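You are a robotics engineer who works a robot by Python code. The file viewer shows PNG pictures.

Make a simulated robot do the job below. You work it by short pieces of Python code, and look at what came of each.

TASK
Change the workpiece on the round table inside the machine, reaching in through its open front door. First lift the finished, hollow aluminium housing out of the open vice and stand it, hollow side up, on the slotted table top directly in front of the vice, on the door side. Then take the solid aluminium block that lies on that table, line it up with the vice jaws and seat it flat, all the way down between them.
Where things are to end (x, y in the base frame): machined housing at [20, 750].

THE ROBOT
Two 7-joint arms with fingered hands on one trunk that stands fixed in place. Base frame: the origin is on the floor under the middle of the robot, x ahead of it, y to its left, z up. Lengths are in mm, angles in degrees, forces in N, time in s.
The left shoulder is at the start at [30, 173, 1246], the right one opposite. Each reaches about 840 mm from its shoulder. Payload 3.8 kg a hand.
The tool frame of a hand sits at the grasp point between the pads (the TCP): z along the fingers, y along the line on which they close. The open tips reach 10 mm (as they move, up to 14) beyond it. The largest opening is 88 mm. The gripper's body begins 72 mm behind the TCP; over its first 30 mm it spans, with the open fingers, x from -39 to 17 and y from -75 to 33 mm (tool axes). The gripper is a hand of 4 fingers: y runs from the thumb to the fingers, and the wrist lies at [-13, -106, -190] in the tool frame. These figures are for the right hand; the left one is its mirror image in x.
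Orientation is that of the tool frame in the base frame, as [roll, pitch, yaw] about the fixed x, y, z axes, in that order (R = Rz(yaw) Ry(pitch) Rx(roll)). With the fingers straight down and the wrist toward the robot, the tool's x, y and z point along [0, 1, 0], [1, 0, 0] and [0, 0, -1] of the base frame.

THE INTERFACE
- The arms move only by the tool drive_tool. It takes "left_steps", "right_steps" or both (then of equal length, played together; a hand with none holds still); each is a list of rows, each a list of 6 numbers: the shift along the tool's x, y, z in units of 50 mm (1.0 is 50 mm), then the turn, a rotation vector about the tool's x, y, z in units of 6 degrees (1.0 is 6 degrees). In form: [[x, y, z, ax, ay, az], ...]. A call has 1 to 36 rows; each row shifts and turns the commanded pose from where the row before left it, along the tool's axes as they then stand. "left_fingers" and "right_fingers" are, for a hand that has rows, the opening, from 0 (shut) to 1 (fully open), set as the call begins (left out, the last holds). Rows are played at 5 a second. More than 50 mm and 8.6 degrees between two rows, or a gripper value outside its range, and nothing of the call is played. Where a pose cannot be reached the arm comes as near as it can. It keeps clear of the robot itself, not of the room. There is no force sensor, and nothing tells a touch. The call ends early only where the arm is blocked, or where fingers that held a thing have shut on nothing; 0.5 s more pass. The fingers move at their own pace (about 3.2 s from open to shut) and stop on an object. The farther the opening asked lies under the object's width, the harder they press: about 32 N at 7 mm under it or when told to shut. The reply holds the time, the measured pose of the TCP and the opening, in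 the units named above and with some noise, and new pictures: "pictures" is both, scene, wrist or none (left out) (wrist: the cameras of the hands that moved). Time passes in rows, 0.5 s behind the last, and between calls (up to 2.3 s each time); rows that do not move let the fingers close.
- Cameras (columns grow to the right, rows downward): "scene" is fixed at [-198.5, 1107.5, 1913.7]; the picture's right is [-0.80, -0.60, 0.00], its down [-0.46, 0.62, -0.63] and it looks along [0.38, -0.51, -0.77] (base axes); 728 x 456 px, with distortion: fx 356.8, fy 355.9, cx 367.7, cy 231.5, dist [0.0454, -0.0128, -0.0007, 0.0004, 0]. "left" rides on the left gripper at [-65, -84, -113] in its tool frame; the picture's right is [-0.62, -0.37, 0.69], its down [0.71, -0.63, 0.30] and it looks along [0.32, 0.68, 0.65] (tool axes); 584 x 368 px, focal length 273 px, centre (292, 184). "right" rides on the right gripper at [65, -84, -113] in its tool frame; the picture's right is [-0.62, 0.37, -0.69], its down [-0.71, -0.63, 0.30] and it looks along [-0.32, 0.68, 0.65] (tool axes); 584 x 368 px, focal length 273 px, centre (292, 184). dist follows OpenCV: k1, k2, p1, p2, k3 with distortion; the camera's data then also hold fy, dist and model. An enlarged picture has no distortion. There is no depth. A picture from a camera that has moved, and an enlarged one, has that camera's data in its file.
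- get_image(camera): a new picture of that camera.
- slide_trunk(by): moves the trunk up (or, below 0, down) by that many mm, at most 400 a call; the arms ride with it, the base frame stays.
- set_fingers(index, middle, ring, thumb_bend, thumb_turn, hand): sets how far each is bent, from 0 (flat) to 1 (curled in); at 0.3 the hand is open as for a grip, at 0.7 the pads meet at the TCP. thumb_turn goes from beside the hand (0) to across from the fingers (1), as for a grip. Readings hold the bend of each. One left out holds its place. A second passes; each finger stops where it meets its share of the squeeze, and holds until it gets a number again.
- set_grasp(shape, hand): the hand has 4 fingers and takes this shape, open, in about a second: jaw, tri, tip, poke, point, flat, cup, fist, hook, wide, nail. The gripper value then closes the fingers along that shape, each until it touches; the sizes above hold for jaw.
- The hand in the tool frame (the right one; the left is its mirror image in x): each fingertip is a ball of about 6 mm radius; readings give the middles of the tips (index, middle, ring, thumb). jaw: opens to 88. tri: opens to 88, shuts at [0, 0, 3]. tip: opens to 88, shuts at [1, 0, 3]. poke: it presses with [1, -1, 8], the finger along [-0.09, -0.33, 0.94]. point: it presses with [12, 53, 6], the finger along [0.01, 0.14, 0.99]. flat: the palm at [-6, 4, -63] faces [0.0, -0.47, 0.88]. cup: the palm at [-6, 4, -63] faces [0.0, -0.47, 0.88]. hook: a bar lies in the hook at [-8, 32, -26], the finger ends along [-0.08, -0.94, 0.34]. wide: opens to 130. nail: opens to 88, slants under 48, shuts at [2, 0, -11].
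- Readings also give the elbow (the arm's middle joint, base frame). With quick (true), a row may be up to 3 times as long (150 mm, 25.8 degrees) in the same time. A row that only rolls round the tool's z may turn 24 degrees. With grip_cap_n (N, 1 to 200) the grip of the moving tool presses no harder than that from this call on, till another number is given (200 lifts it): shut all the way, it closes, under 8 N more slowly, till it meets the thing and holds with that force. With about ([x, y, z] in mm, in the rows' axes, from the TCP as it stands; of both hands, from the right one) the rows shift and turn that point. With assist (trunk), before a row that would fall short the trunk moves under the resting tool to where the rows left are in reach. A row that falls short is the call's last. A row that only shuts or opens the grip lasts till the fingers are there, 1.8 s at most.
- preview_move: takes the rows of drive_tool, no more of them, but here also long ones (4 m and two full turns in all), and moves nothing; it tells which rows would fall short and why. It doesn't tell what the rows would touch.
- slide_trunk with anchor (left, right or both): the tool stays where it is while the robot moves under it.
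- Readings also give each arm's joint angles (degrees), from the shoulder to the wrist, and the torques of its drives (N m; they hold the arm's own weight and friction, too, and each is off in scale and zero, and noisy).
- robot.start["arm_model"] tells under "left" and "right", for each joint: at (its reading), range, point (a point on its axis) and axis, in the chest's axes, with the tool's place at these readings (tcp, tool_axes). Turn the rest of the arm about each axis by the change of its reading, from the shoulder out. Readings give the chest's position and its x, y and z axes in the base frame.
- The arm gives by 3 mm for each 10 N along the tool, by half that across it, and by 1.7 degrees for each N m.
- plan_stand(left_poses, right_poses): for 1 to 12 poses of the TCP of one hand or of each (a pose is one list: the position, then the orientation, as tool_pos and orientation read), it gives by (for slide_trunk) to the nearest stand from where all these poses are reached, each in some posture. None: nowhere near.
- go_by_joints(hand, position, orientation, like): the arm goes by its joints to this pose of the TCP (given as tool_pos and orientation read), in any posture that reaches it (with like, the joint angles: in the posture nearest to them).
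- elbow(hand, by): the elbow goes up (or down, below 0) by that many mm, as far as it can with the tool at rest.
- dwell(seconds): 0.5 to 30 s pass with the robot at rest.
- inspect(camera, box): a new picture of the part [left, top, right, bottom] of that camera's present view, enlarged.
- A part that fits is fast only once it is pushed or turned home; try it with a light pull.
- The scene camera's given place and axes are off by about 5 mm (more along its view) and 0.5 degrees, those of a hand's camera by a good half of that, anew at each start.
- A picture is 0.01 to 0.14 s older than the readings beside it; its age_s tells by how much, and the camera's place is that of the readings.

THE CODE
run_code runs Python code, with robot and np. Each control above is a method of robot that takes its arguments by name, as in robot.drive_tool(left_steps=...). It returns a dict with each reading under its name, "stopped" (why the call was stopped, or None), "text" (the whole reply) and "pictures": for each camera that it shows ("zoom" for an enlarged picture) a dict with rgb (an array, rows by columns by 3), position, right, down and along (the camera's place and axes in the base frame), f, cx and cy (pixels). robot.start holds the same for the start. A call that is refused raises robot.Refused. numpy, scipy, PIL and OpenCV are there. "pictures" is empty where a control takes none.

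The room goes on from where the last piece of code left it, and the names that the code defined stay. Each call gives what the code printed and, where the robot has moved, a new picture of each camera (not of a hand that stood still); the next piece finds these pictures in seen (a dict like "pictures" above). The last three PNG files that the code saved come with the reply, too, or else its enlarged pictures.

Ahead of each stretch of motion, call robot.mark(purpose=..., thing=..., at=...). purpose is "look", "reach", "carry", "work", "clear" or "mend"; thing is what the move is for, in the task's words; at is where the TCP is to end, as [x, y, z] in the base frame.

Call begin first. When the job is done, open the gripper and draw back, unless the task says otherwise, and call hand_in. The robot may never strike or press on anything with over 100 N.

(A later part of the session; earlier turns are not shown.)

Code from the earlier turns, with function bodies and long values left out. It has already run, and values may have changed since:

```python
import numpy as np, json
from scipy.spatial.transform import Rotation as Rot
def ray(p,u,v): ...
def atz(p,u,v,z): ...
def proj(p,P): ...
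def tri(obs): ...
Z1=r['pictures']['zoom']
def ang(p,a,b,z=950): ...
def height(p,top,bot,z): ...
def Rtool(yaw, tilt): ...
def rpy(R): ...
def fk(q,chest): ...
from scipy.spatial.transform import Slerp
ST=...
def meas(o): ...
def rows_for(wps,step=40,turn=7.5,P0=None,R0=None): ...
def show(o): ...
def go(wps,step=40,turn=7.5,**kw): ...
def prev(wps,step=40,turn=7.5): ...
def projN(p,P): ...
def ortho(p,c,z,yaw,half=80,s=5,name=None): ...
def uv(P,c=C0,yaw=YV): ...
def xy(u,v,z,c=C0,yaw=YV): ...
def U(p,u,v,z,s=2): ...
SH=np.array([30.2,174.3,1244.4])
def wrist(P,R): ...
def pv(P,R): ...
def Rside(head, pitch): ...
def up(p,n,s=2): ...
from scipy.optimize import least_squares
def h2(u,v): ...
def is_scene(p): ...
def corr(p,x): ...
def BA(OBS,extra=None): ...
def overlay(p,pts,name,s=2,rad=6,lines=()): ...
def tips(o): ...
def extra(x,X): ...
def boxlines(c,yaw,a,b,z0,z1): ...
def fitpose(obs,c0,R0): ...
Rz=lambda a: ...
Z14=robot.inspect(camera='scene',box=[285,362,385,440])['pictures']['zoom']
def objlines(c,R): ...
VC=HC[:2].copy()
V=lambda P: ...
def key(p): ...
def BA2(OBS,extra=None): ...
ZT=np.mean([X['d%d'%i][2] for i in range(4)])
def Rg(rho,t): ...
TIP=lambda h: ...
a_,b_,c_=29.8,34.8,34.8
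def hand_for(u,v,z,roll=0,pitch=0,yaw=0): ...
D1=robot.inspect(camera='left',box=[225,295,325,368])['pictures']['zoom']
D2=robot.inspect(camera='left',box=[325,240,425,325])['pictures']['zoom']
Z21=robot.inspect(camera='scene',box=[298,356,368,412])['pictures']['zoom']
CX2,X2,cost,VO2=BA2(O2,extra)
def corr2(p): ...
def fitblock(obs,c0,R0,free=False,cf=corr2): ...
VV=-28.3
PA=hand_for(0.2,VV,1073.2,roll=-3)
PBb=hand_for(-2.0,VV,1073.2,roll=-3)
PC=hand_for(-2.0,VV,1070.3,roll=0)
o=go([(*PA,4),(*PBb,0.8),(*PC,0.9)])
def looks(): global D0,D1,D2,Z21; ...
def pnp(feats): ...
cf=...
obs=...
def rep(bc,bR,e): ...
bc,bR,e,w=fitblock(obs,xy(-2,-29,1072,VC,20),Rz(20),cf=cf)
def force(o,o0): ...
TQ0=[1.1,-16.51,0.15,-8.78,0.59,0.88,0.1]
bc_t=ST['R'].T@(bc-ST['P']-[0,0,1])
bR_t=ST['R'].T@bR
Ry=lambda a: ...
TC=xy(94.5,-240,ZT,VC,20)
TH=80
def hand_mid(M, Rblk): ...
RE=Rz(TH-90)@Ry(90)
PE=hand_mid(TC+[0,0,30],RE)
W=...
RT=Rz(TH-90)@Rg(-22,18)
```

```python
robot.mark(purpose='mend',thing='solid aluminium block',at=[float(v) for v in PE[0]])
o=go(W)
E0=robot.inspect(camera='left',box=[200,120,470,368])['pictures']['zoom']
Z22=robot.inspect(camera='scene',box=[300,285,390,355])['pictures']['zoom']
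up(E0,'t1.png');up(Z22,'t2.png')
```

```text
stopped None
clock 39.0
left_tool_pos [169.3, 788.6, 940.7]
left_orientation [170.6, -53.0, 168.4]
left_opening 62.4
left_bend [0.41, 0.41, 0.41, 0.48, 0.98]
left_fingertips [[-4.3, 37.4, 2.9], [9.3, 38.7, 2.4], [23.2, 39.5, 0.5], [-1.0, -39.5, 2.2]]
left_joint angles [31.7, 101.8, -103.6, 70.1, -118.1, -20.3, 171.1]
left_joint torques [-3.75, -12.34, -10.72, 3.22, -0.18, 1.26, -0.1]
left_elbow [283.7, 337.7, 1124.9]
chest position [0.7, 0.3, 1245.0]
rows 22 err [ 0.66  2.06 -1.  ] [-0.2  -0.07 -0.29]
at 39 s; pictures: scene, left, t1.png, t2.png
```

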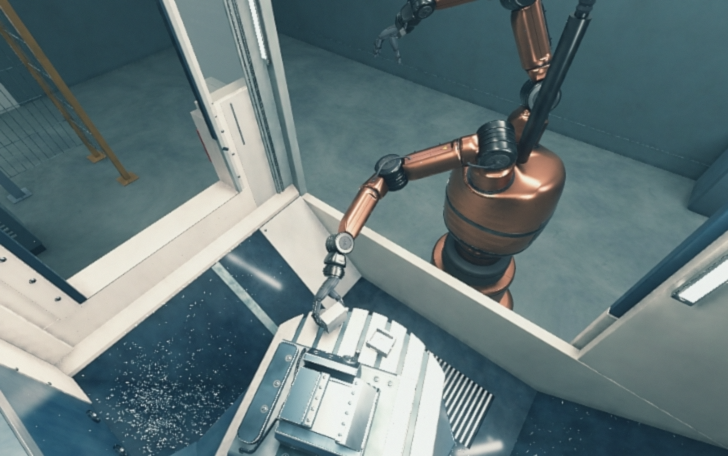

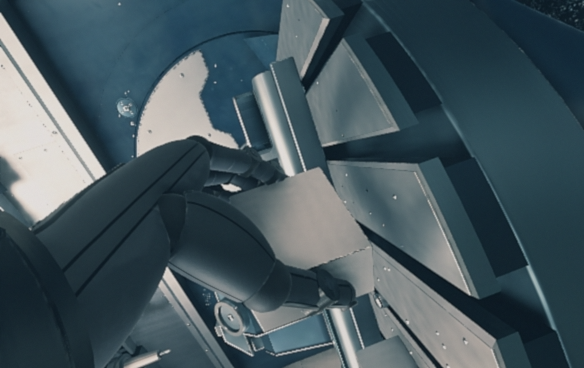

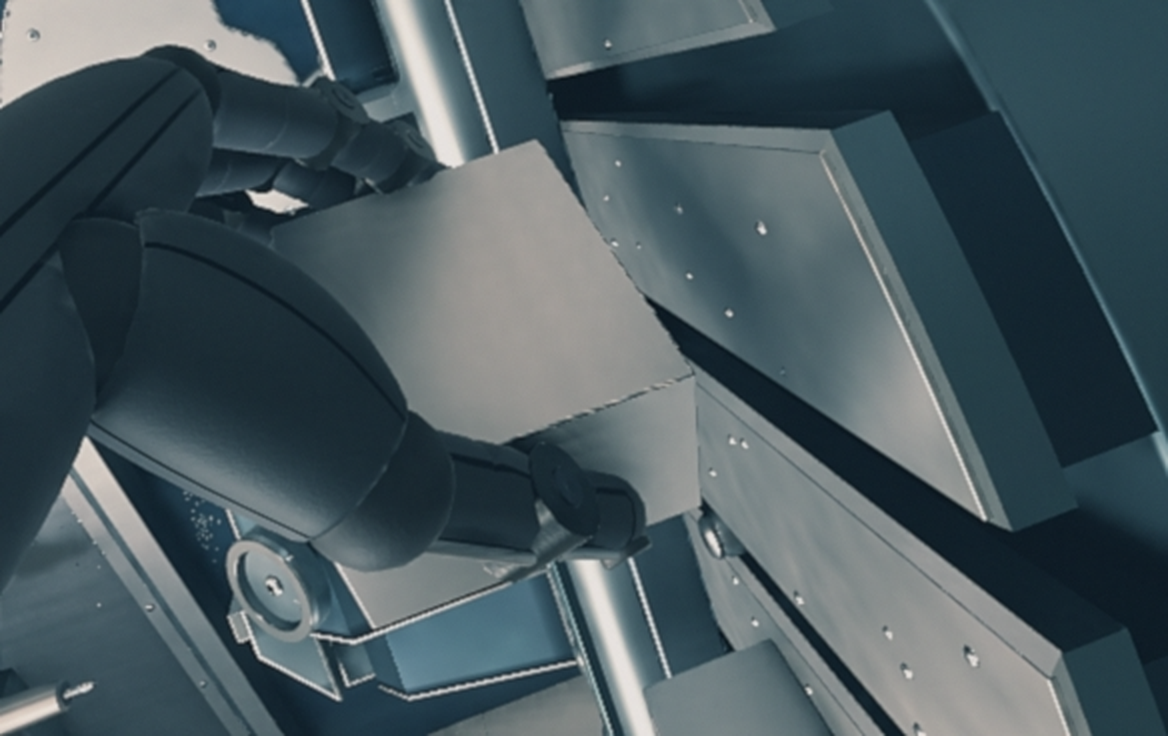

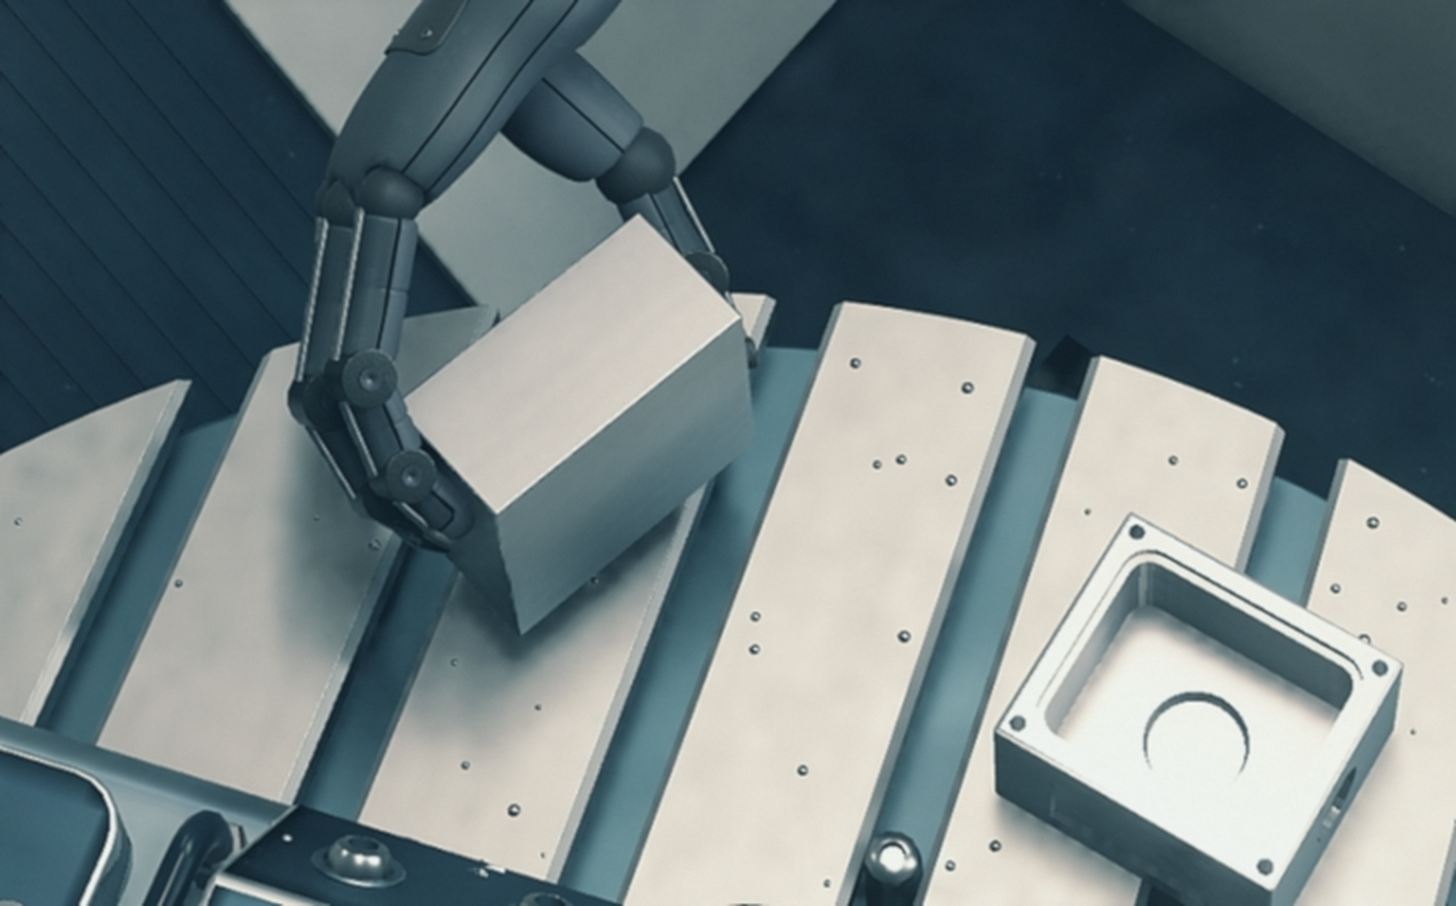

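```python
CX=CX2.copy();cf0=lambda p:corr(p,CX)
obs=[(E0,(536,139),(a_,b_,c_)),(E0,(695,374),(a_,-b_,c_)),(E0,(699,506),(a_,-b_,.2)),(E0,(372,629),(-a_,-b_,.2)),
(Z22,(638,213),(-a_,-b_,c_)),(Z22,(740,318),(-a_,-b_,.2)),(Z22,(496,513),(-a_,b_,.2)),(Z22,(522,635),(a_,b_,.2)),(Z22,(754,445),(a_,-b_,.2))]
bc,bR,e,w=fitblock(obs,TC+[-17,0,50],RE,cf=cf0);M=bc+bR@[0,0,17.5];print(M-TC,np.degrees(Rot.from_matrix(bR@RE.T).as_rotvec()),e)
print('housing',np.mean([atz(cf0(Z22),*h2(*p),ZT+35) for p in [(1137,532),(1379,667),(1264,866),(1018,723)]],0))
bc_t=ST['R'].T@(bc-ST['P']);bR_t=ST['R'].T@bR
PE=hand_mid(TC+[0,0,29.6],RE);print(PE[0],rpy(PE[1]))
prev([(PE[0]+[0,0,5],PE[1],8),(PE[0],PE[1],2.6)])
```

```text
[ 2.91  0.16 50.17] [1.12 1.09 0.25] [0.95 0.39 0.5  0.51 0.49 0.6  0.52 1.01 0.71]
housing [ 22.91 748.59 932.35]
[165.84 786.26 921.17] [np.float64(171.7348313279226), np.float64(-51.80940691957613), np.float64(167.54419204600163)]
4 every row is in reach
left fingertips at the last pose, as now bent (base frame): [[179.0, 823.0, 919.0], [170.0, 825.0, 930.0], [164.0, 826.0, 943.0], [151.0, 751.0, 915.0]]
at 39 s; pictures: scene
```

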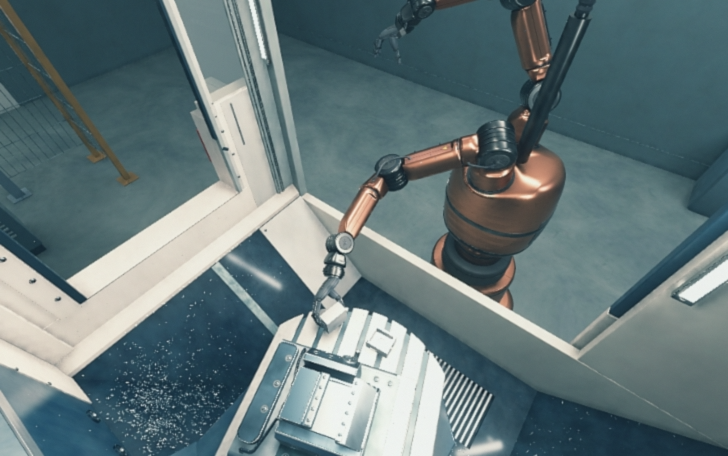

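```python
robot.mark(purpose='mend',thing='solid aluminium block',at=[float(v) for v in PE[0]])
o=go([(PE[0]+[0,0,5],PE[1],8),(PE[0],PE[1],2.6)])
o=robot.drive_tool(left_steps=[[0]*6],left_fingers=1.0);show(o)
E1=robot.inspect(camera='left',box=[200,120,470,368])['pictures']['zoom']
Z23=robot.inspect(camera='scene',box=[300,285,390,355])['pictures']['zoom']
EL=boxlines(TC,TH,70,35,ZT,ZT+60)
overlay(E1,tips(o),'t1.png',lines=EL);overlay(Z23,tips(o),'t2.png',lines=EL)
```

```text
stopped None
clock 40.4
left_tool_pos [166.1, 787.8, 921.3]
left_orientation [171.4, -52.2, 167.7]
left_opening 62.4
left_bend [0.41, 0.41, 0.4, 0.48, 0.99]
left_fingertips [[-4.3, 37.4, 2.9], [9.3, 38.7, 2.4], [23.2, 39.5, 0.5], [1.1, -38.6, 2.9]]
left_joint angles [33.4, 103.3, -103.7, 68.0, -117.4, -20.4, 172.6]
left_joint torques [-3.28, -11.27, -9.54, 3.38, -0.19, 0.89, -0.06]
left_elbow [276.3, 340.2, 1114.7]
chest position [0.7, 0.2, 1245.0]
rows 4 err [0.26 1.54 0.13] [ 0.29  0.34 -0.11]
stopped None
clock 41.9
left_tool_pos [166.1, 787.7, 921.3]
left_orientation [171.7, -52.1, 167.6]
left_opening 80.3
left_bend [0.31, 0.3, 0.3, 0.34, 0.97]
left_fingertips [[-4.4, 49.2, 1.5], [8.3, 50.1, 3.2], [22.5, 50.6, -0.2], [0.7, -50.1, 0.8]]
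left_joint angles [33.5, 103.4, -103.8, 67.8, -117.5, -20.6, 172.7]
left_joint torques [-3.26, -10.83, -8.31, 2.43, -0.04, 0.61, 0.05]
left_elbow [276.3, 340.2, 1114.7]
chest position [0.6, -0.1, 1245.0]
at 42 s; pictures: scene, left, t1.png, t2.png
```

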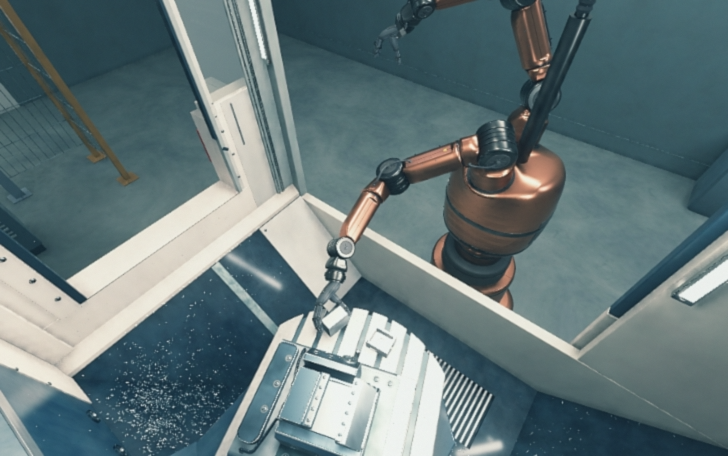

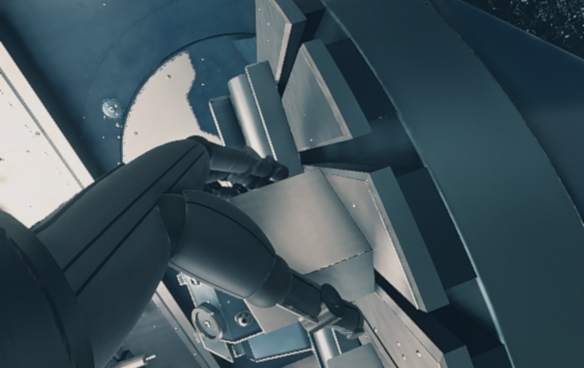

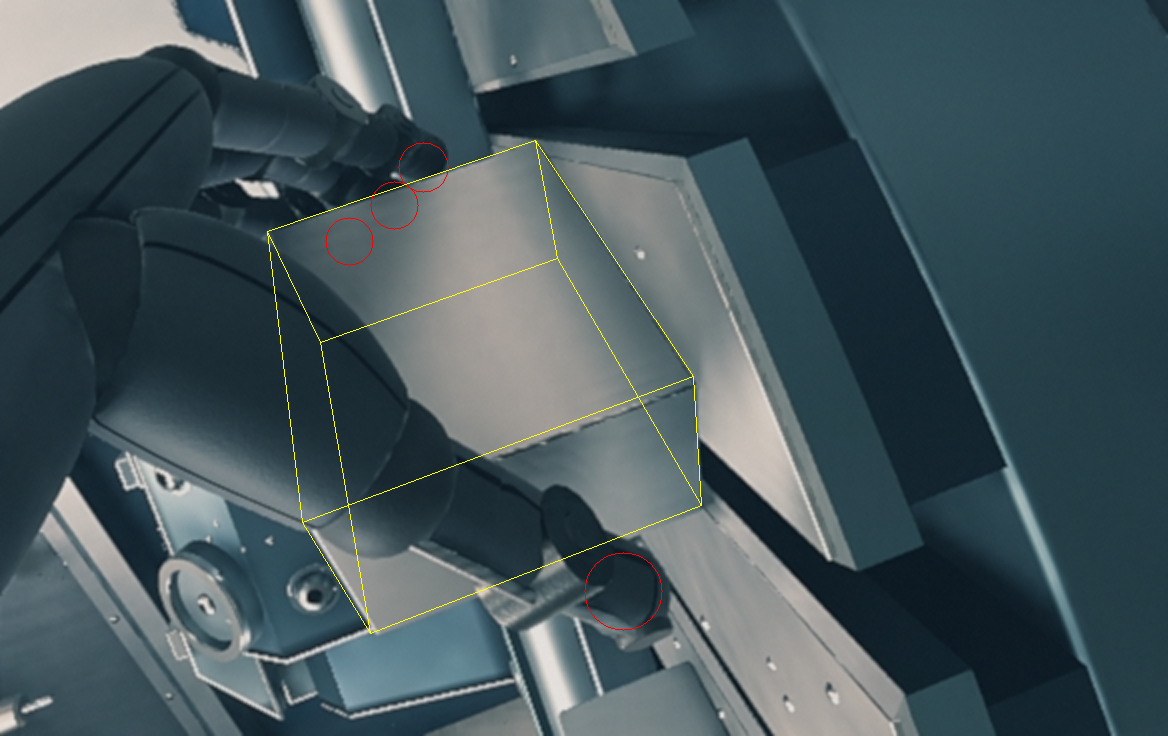

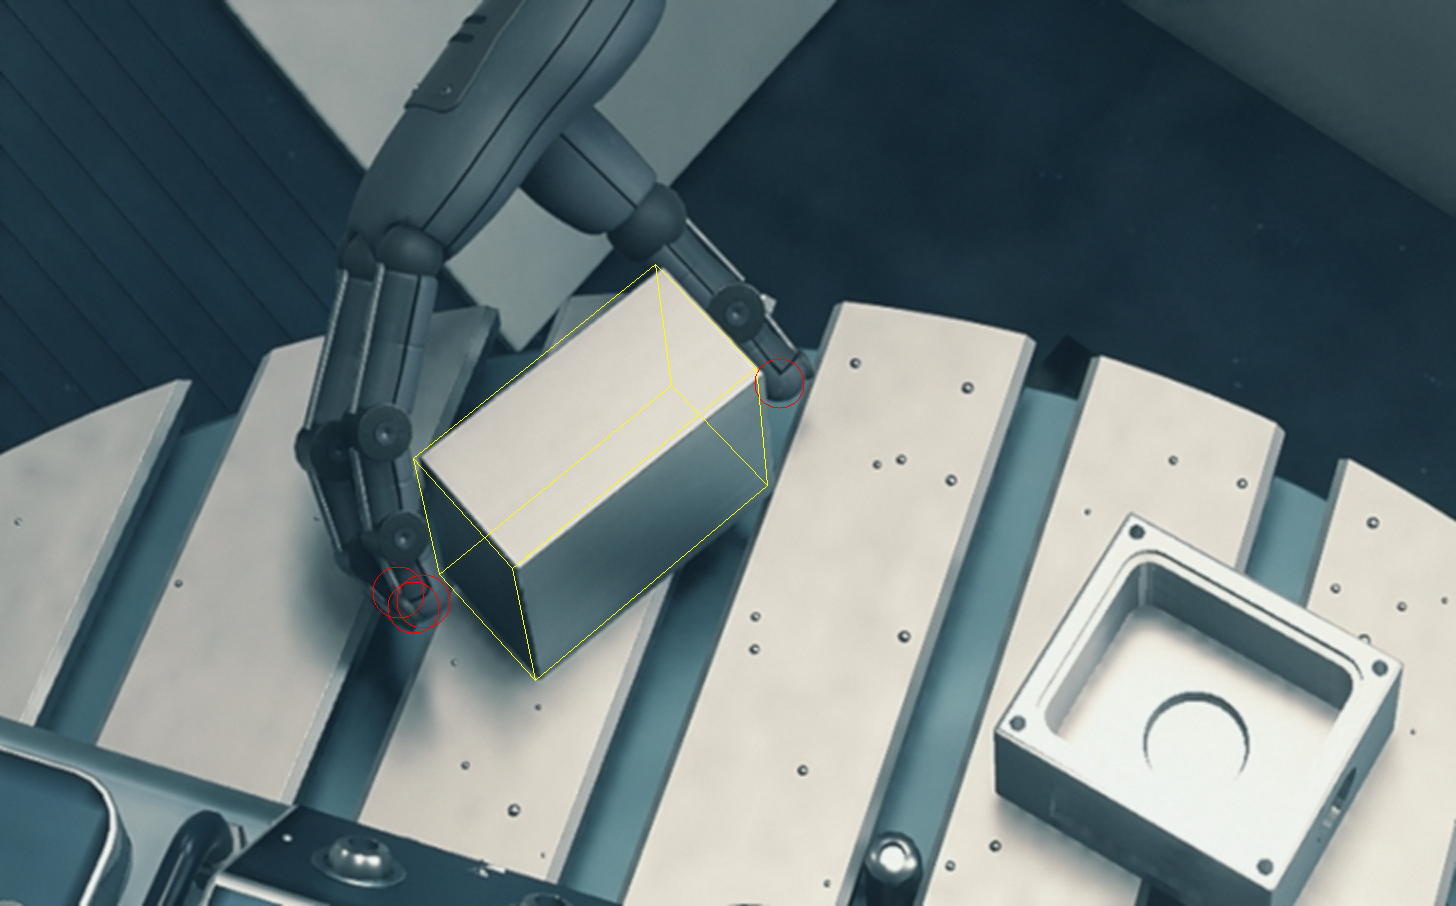

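```python
Pm,Rm=meas(o)
for n,a,b in [('tIP',(742,310),(565,560)),('tMCP',(648,222),(385,480)),('tTip',(783,378),(622,575)),('rPIP',(383,432),(268,215)),('iPIP',(335,455),(327,118))]:
    Xp,e=tri([(cf0(Z23),*h2(*a)),(cf0(E1),*h2(*b))]);print(n,Rm.T@(Xp-Pm),np.round(e,1))
Tp=np.array([atz(cf0(Z23),*h2(*p),ZT+60) for p in [(660,266),(762,371),(519,568),(420,458)]]);TC2=np.r_[Tp.mean(0)[:2],ZT];d=Tp[2]+Tp[3]-Tp[0]-Tp[1];TH2=np.degrees(np.arctan2(d[1],d[0]));print(TC2,TH2)
Rb2=Rz(TH2-90)
CH={'i':[(-4.5,49.2,1.5,6),(-7.7,45.9,-11.3,6.5),(-9.7,36.6,-31.6,7.5),(-11,19,-58,8)],
'm':[(8.4,50,3,6),(10,54,-10,6.5),(9,48,-33,7.5),(9,24,-62,8)],
'r':[(22.5,50.5,0,6),(24.3,50,-13,6.5),(24,42,-35,7.5),(28,22,-64,8)],
't':[(.5,-50,.8,6),(0,-46,-15,7),(0,-36,-40,10),(0,-30,-70,16)],
'p':[(-8,4,-75,12),(25,4,-75,12)]}
def clear(P,R):
    out={}
    for k,c in CH.items():
        c=np.array(c,float);pts=np.concatenate([np.linspace(c[i],c[i+1],10) for i in range(len(c)-1)])
        q=(P+pts[:,:3]@R.T-TC2-[0,0,30])@Rb2;dd=np.abs(q)-[17.5,35,30]
        out[k]=round(float((np.linalg.norm(np.maximum(dd,0),axis=1)+np.minimum(dd.max(1),0)-pts[:,3]).min()),1)
    return out
print('now',clear(Pm,Rm),Rb2.T@(Pm-TC2))
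g2R=Rg(-22,17);g2P=np.array([0.5,0.8,43.5])
print(g2P+np.array([[-4,38,2.5],[10,38.5,2.6],[23,39.3,0],[0.3,-39.3,2.6]])@g2R.T)
G=lambda p,r,t:(TC2+Rb2@np.array(p,float),Rb2@Rg(r,t))
W=[G([4,1,42],36,12),G([2,1.5,49],5,14),G(g2P,-22,17)]
Pp,Rp=ST['P'],ST['R']
for w in W:
    s_=Slerp([0,1],Rot.from_matrix([Rp,w[1]]))
    for f in (.25,.5,.75,1): print(clear(Pp+(w[0]-Pp)*f,s_(f).as_matrix()))
    Pp,Rp=w
ZB=1043.5
def H2(u,v,z): return xy(u,v,z,VC,20)+Rz(20)@g2P,Rz(20)@g2R
WC=[(W[-1][0]+[-10,0,110],W[-1][1],50),(np.array([85,850,1125.]),Rz(10)@g2R,50),(*H2(-1.6,-50,1088),50),(*H2(-1.6,-28,1060),50),(*H2(-1.6,-28,ZB),50)]
print([round(np.linalg.norm(wrist(w[0],w[1])-SH)) for w in WC])
prev(W+WC,turn=8)
```

```text
tIP [ -4.1  -49.47 -17.77] [1.1 1.1]
tMCP [ -4.45 -38.46 -46.2 ] [0. 0.]
tTip [ -0.47 -50.2    0.1 ] [1.7 1.7]
rPIP [ 13.82  39.75 -33.66] [2.8 2.8]
iPIP [ -7.32  47.8  -30.51] [2. 2.]
[163.46 786.4  897.35] 79.71972559663861
now {'i': 4.3, 'm': 6.2, 'r': 0.0, 't': -0.8, 'p': 28.5} [ 2.37  1.75 23.95]
[[  0.94  37.87  53.08]
 [-12.06  38.38  47.89]
 [-25.13  38.38  45.54]
 [  5.46 -36.02  30.43]]
{'i': 3.3, 'm': 3.9, 'r': 2.9, 't': 0.3, 'p': 30.3}
{'i': 3.2, 'm': 4.0, 'r': 6.4, 't': -0.1, 'p': 33.0}
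{'i': 3.0, 'm': 6.7, 'r': 8.5, 't': -0.5, 'p': 36.1}
{'i': 2.7, 'm': 9.5, 'r': 9.8, 't': -0.2, 'p': 39.7}
{'i': 0.9, 'm': 9.6, 'r': 9.9, 't': 0.8, 'p': 41.1}
{'i': 1.8, 'm': 9.6, 'r': 9.9, 't': 1.5, 'p': 43.3}
{'i': 4.2, 'm': 9.7, 'r': 9.8, 't': 2.1, 'p': 46.2}
{'i': 6.0, 'm': 9.7, 'r': 9.8, 't': 2.6, 'p': 49.8}
{'i': 5.6, 'm': 9.4, 'r': 8.9, 't': 2.4, 'p': 48.6}
{'i': 5.2, 'm': 9.1, 'r': 8.7, 't': 2.3, 'p': 45.0}
{'i': 4.5, 'm': 8.6, 'r': 9.3, 't': 2.2, 'p': 41.7}
{'i': 3.7, 'm': 7.4, 'r': 10.3, 't': 2.1, 'p': 38.9}
[475, 510, 590, 610, 611]
22 every row is in reach
left fingertips at the last pose, as now bent (base frame): [[-14.0, 1000.0, 1101.0], [-26.0, 996.0, 1095.0], [-39.0, 991.0, 1092.0], [23.0, 912.0, 1072.0]]
at 44 s; pictures: scene
```

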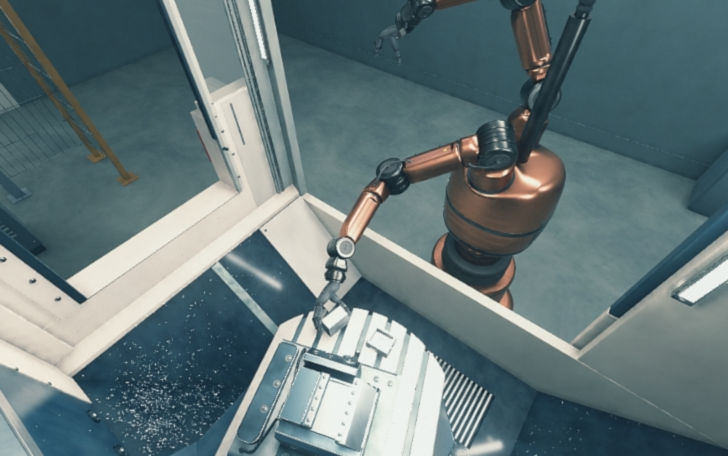

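```python
CH['t']=[(.5,-50,.8,6),(-4,-49.5,-18,7.5),(-4.5,-38.5,-46,10),(0,-30,-72,16)]
g2P=np.array([1.0,0.3,43.0])
W=[G([9,0.3,44],38,12),G([3,0.5,54],5,15),G(g2P,-22,17)]
Pp,Rp=ST['P'],ST['R'];mn=99
for w in W:
    s_=Slerp([0,1],Rot.from_matrix([Rp,w[1]]))
    for f in (.25,.5,.75,1): mn=min(mn,min(clear(Pp+(w[0]-Pp)*f,s_(f).as_matrix()).values()))
    Pp,Rp=w
print(mn);assert mn>2
robot.mark(purpose='mend',thing='solid aluminium block',at=[float(v) for v in W[-1][0]])
o=go(W,turn=6)
E2=robot.inspect(camera='left',box=[200,120,470,368])['pictures']['zoom']
Z24=robot.inspect(camera='scene',box=[300,285,390,355])['pictures']['zoom']
EL=boxlines(TC2,TH2,70,35,ZT,ZT+60)
overlay(E2,tips(o),'t1.png',lines=EL);overlay(Z24,tips(o),'t2.png',lines=EL)
print([Rb2.T@(t-TC2) for t in tips(o)])
```

```text
3.0
stopped None
clock 47.2
left_tool_pos [164.3, 787.1, 939.7]
left_orientation [162.9, 21.8, 169.9]
left_opening 80.3
left_bend [0.31, 0.3, 0.3, 0.34, 0.97]
left_fingertips [[-4.4, 49.2, 1.5], [8.3, 50.1, 3.2], [22.5, 50.6, -0.2], [0.7, -50.6, 0.9]]
left_joint angles [123.9, 73.9, 70.9, 85.9, -164.3, 24.0, 117.0]
left_joint torques [1.23, -10.26, 8.74, -0.66, -0.19, 0.11, 0.09]
left_elbow [-118.0, 459.7, 1223.1]
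chest position [0.3, -0.0, 1245.2]
rows 14 err [-0.2   0.58 -0.65] [0.13 0.18 0.22]
[array([-0.2 , 48.3 , 56.09]), array([-11.49,  49.62,  50.11]), array([-25.94,  49.06,  47.99]), array([  6.05, -47.25,  27.48])]
at 47 s; pictures: scene, left, t1.png, t2.png
```

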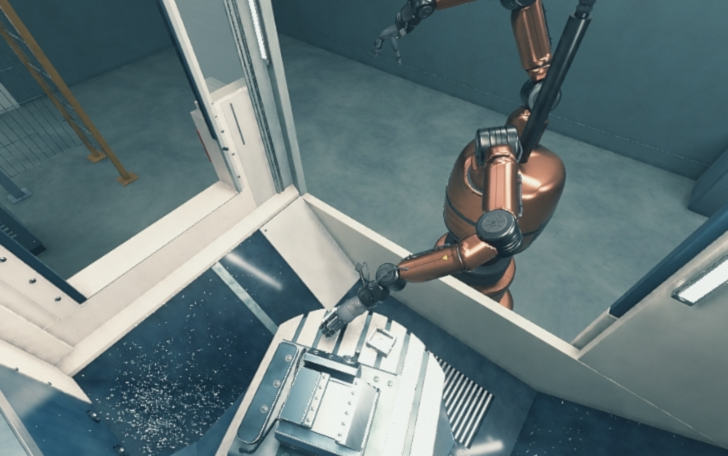

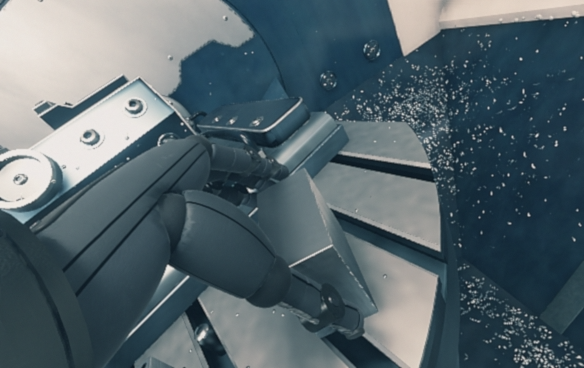

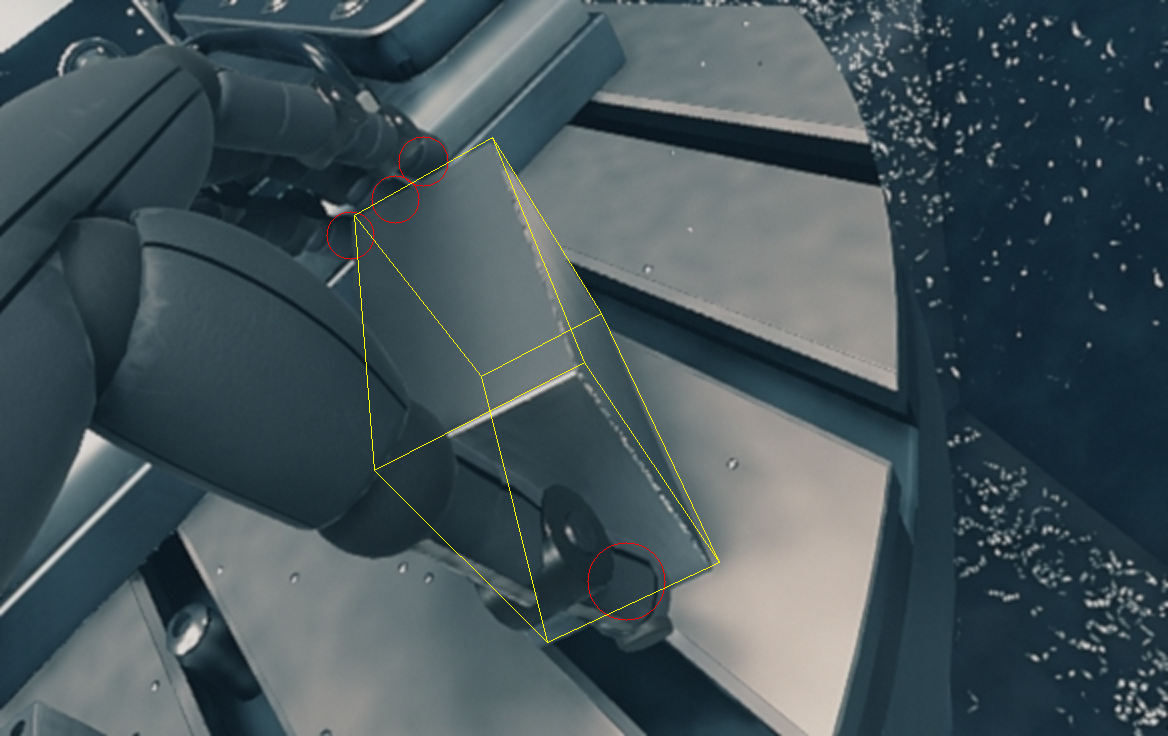

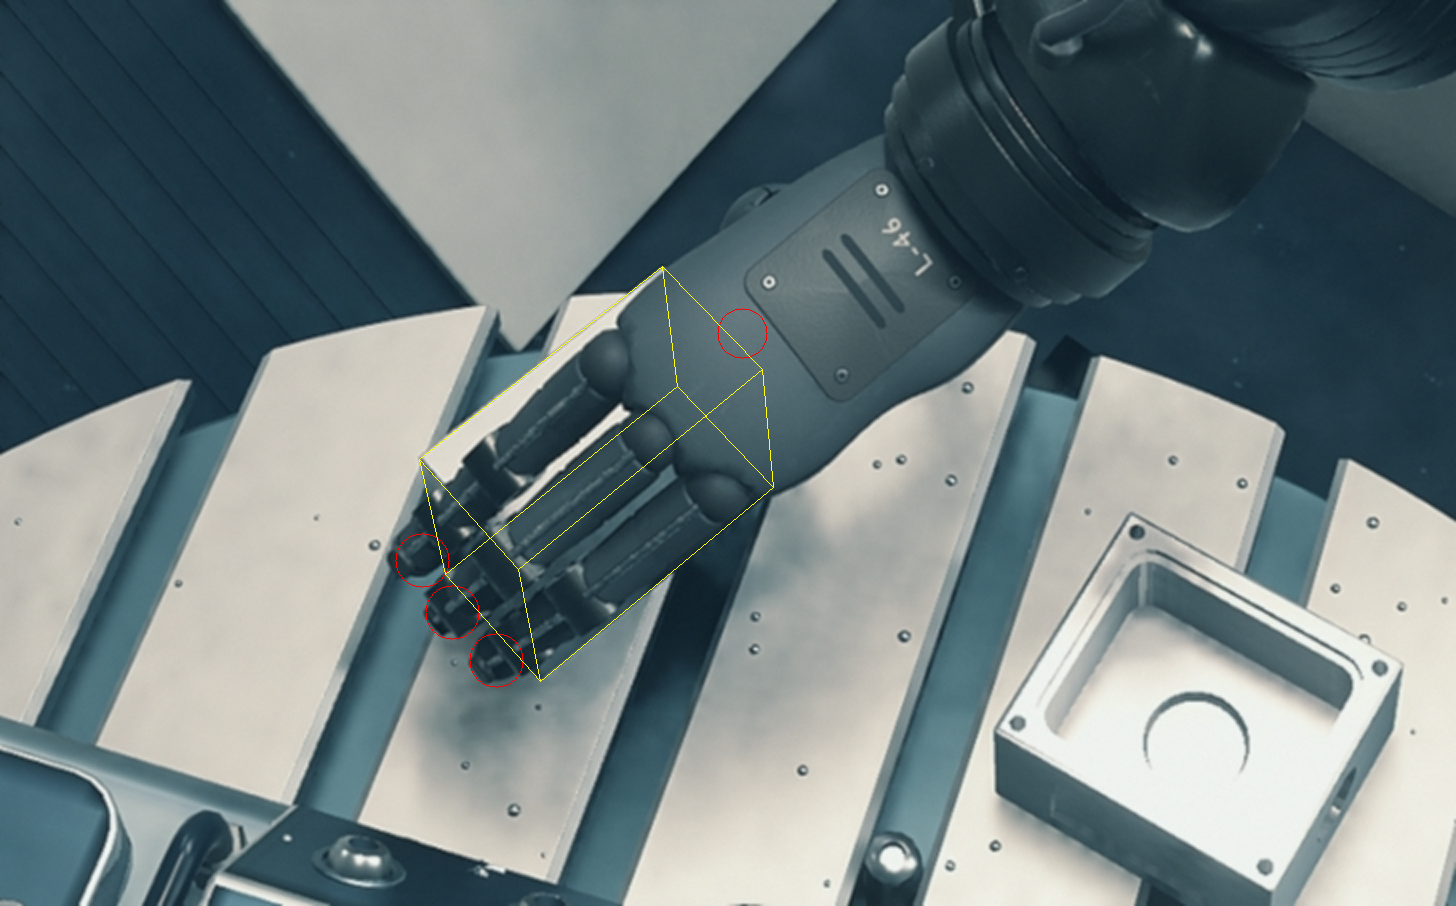

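```python
P0=ST['P'].copy();R0=ST['R'].copy()
WL=[(P0+[0,0,16],R0,8),(P0+[-3,0,56],R0,20)]
WC=[(P0+[-14,3,130],Rz(-4)@g2R,33),(np.array([95,838,1125.]),Rz(10)@g2R,30),(*H2(-1.6,-55,1092),30),(*H2(-1.6,-32,1080),14)]
rows,_,_=rows_for(WL+WC+[(*H2(-1.6,-28,ZB),10)]);t=robot.preview_move(left_steps=rows)['text'];print(t);assert t.startswith('every')
o=robot.drive_tool(left_steps=[[0]*6],left_fingers=0.55);show(o)
print([Rb2.T@(t-TC2) for t in tips(o)])
assert o['left_fingertips'][0][1]-o['left_fingertips'][3][1]>72
robot.mark(purpose='carry',thing='solid aluminium block',at=[float(v) for v in H2(-1.6,-28,ZB)[0]])
o=go(WL)
E3=robot.inspect(camera='left',box=[200,120,470,368])['pictures']['zoom']
Z25=robot.inspect(camera='scene',box=[300,280,390,350])['pictures']['zoom']
up(E3,'t1.png');up(Z25,'t2.png')
```

```text
every row is in reach
left fingertips at the last pose, as now bent (base frame): [[-13.0, 1001.0, 1100.0], [-25.0, 997.0, 1094.0], [-38.0, 991.0, 1091.0], [25.0, 912.0, 1072.0]]
stopped None
clock 50.5
left_tool_pos [162.9, 785.7, 941.1]
left_orientation [163.2, 21.9, 169.8]
left_opening 69.1
left_bend [0.4, 0.4, 0.44, 0.42, 0.99]
left_fingertips [[-4.4, 39.8, 3.6], [8.8, 38.4, 3.3], [23.4, 35.1, 0.2], [-0.8, -39.8, 3.3]]
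left_joint angles [123.8, 73.4, 70.5, 86.0, -163.7, 23.7, 117.1]
left_joint torques [0.41, -11.08, 8.26, -1.36, -0.13, 0.05, -0.02]
left_elbow [-115.7, 463.2, 1225.9]
chest position [-0.4, -0.2, 1245.2]
[array([ 0.6 , 38.35, 52.87]), array([-11.6 ,  36.91,  47.84]), array([-25.89,  32.83,  44.26]), array([  5.84, -37.93,  30.45])]
stopped None
clock 52.0
left_tool_pos [161.7, 787.3, 995.5]
left_orientation [162.9, 21.9, 169.6]
left_opening 68.3
left_bend [0.4, 0.4, 0.47, 0.43, 1.0]
left_fingertips [[-5.8, 38.5, 2.9], [8.4, 39.3, 3.3], [23.1, 31.0, 1.8], [0.4, -39.7, 3.0]]
left_joint angles [126.8, 65.2, 71.9, 91.1, -156.3, 23.8, 116.4]
left_joint torques [1.11, -11.92, 11.31, -2.3, -0.23, 0.04, 0.2]
left_elbow [-118.4, 459.8, 1274.4]
chest position [0.1, 0.4, 1246.2]
rows 5 err [ 0.2   0.78 -0.85] [ 0.11  0.08 -0.08]
at 52 s; pictures: scene, left, t1.png, t2.png
```

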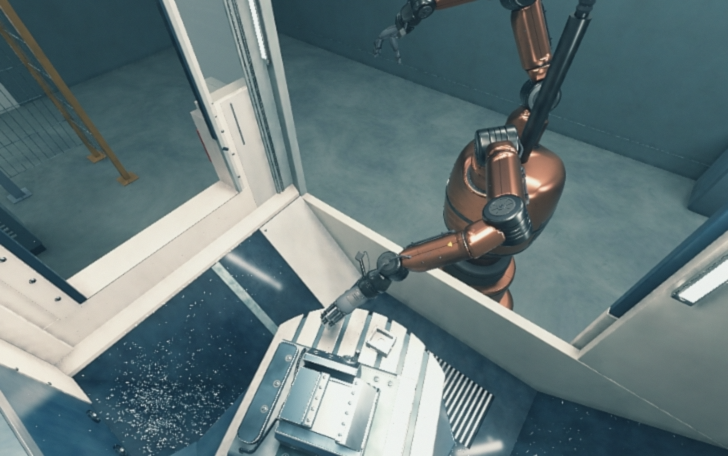

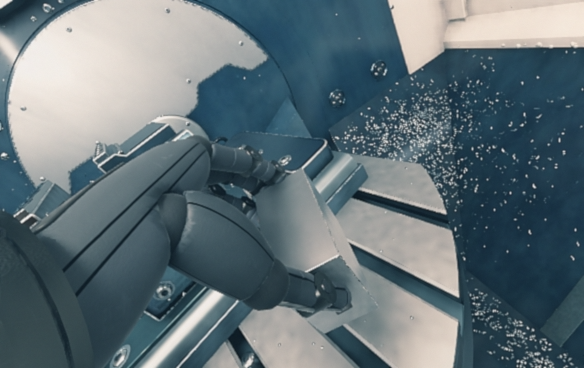

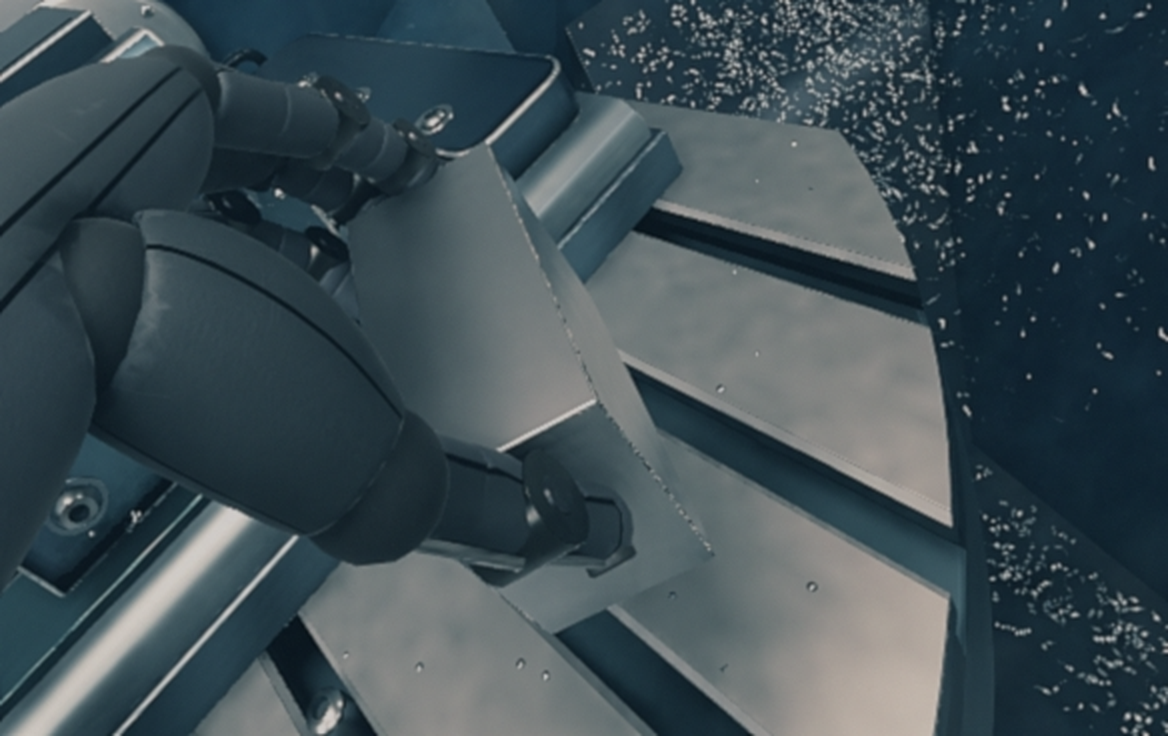

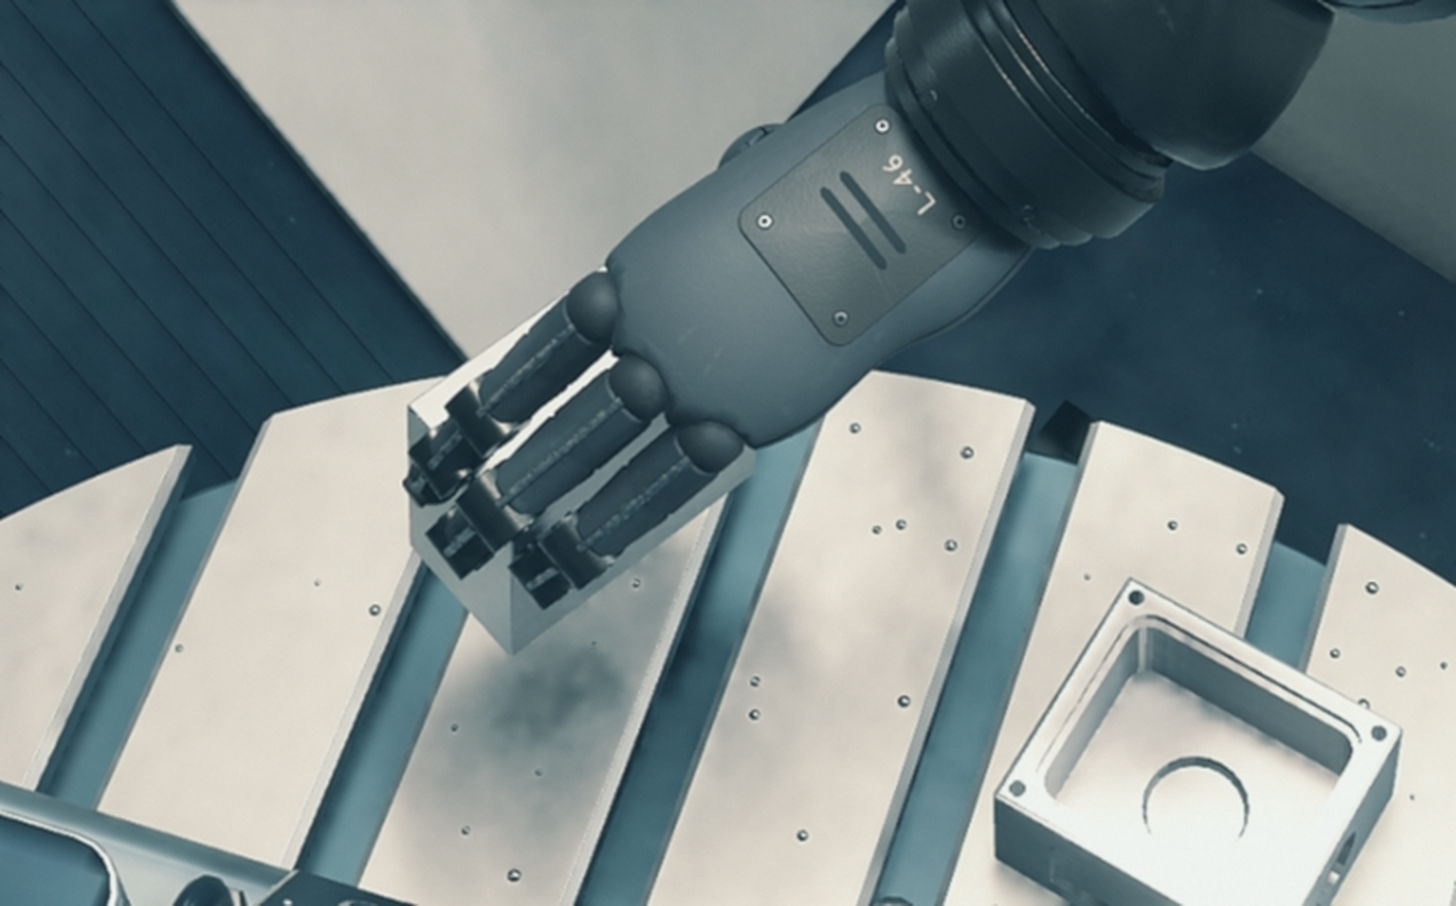

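```python
p_,q_,r_=17.3,34.8,59.8
obs=[(E3,(487,145),(p_,q_,r_)),(E3,(597,401),(p_,-q_,r_)),(E3,(715,556),(p_,-q_,.2)),(E3,(552,636),(-p_,-q_,.2)),(E3,(345,229),(-p_,q_,r_)),
(Z25,(407,403),(p_,q_,r_)),(Z25,(411,545),(p_,q_,.2)),(Z25,(511,655),(-p_,q_,.2)),(Z25,(756,471),(-p_,-q_,.2))]
bc,bR,e,w=fitblock(obs,TC2+[0,0,56],Rb2,cf=cf0);print(bc-TC2,np.round(rpy(Rb2.T@bR),1),e)
bc_t=ST['R'].T@(bc-ST['P']);bR_t=ST['R'].T@bR
print([bR.T@(t-bc) for t in tips(o)])
for pit in (0,3,6):
    print(pit,[(v,round(np.linalg.norm(wrist(*hand_for(-1.6,v,ZB+35*np.sin(np.radians(pit)),pitch=pit))-SH),1)) for v in (-20,-25,-30,-35,-40)])
```

```text
[-1.47  3.98 53.38] [ 6.1 -1.1 -0.2] [0.46 0.2  0.17 1.08 1.74 1.67 0.97 0.41 0.38]
[array([ 3.5 , 40.21, 50.82]), array([-9.73, 40.52, 45.58]), array([-23.1 ,  31.53,  40.35]), array([  5.97, -36.61,  35.12])]
0 [(-20, np.float64(633.9)), (-25, np.float64(629.1)), (-30, np.float64(624.3)), (-35, np.float64(619.5)), (-40, np.float64(614.7))]
3 [(-20, np.float64(624.2)), (-25, np.float64(619.4)), (-30, np.float64(614.6)), (-35, np.float64(609.8)), (-40, np.float64(605.1))]
6 [(-20, np.float64(615.0)), (-25, np.float64(610.2)), (-30, np.float64(605.4)), (-35, np.float64(600.6)), (-40, np.float64(595.9))]
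at 52 s; pictures: none, as the robot has not moved
```

```python
for z in (1040,1042,1044,1046): print(z,V(atz(cf0(Z14),*h2(800,249),z)),V(atz(cf(D1),*h2(850,294),z)))
PH=hand_for(-1.6,-30,1078,pitch=3);PS=hand_for(-1.6,-29,ZB+1,pitch=2.5)
print(np.linalg.norm(wrist(*PH)-SH),np.linalg.norm(wrist(*PS)-SH))
WC=[(P0+[-14,3,130],Rz(-4)@g2R,33),(np.array([95,838,1125.]),Rz(10)@g2R,30),(*hand_for(-1.6,-58,1094,pitch=4),30),(*PH,12)]
rows,_,_=rows_for(WC+[(*PS,10)]);t=robot.preview_move(left_steps=rows)['text'];print(t);assert t.startswith('every')
robot.mark(purpose='carry',thing='solid aluminium block',at=[float(v) for v in PS[0]])
o=go(WC)
F0=robot.inspect(camera='left',box=[220,130,490,368])['pictures']['zoom']
F1=robot.inspect(camera='left',box=[280,250,450,368])['pictures']['zoom']
Z26=robot.inspect(camera='scene',box=[298,350,368,412])['pictures']['zoom']
up(F0,'t1.png');up(F1,'t2.png');up(Z26,'t3.png')
```

```text
1040 [  -0.72  -51.63 1040.  ] [ -11.6   -50.48 1040.  ]
1042 [  -1.03  -51.1  1042.  ] [ -11.56  -51.49 1042.  ]
1044 [  -1.34  -50.57 1044.  ] [ -11.52  -52.5  1044.  ]
1046 [  -1.66  -50.04 1046.  ] [ -11.47  -53.51 1046.  ]
615.0443907585022 617.1848944507
every row is in reach
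left fingertips at the last pose, as now bent (base frame): [[-7.0, 990.0, 1098.0], [-20.0, 985.0, 1092.0], [-29.0, 972.0, 1087.0], [21.0, 919.0, 1079.0]]
stopped None
clock 55.5
left_tool_pos [4.7, 951.6, 1123.3]
left_orientation [166.5, 20.9, -158.6]
left_opening 67.8
left_bend [0.41, 0.4, 0.45, 0.43, 1.0]
left_fingertips [[-5.2, 38.0, 3.5], [8.4, 39.3, 3.3], [24.1, 33.0, -0.5], [0.4, -39.7, 3.0]]
left_joint angles [106.3, 59.2, 55.7, 29.6, -70.3, 30.9, 52.4]
left_joint torques [0.74, -16.09, 3.86, -5.94, -0.13, -1.68, 0.18]
left_elbow [-23.0, 491.2, 1290.8]
chest position [-0.4, 0.3, 1244.5]
rows 14 err [ 0.53  1.1  -0.45] [-0.13 -0.11 -0.02]
at 55 s; pictures: scene, left, t1.png, t2.png, t3.png
```

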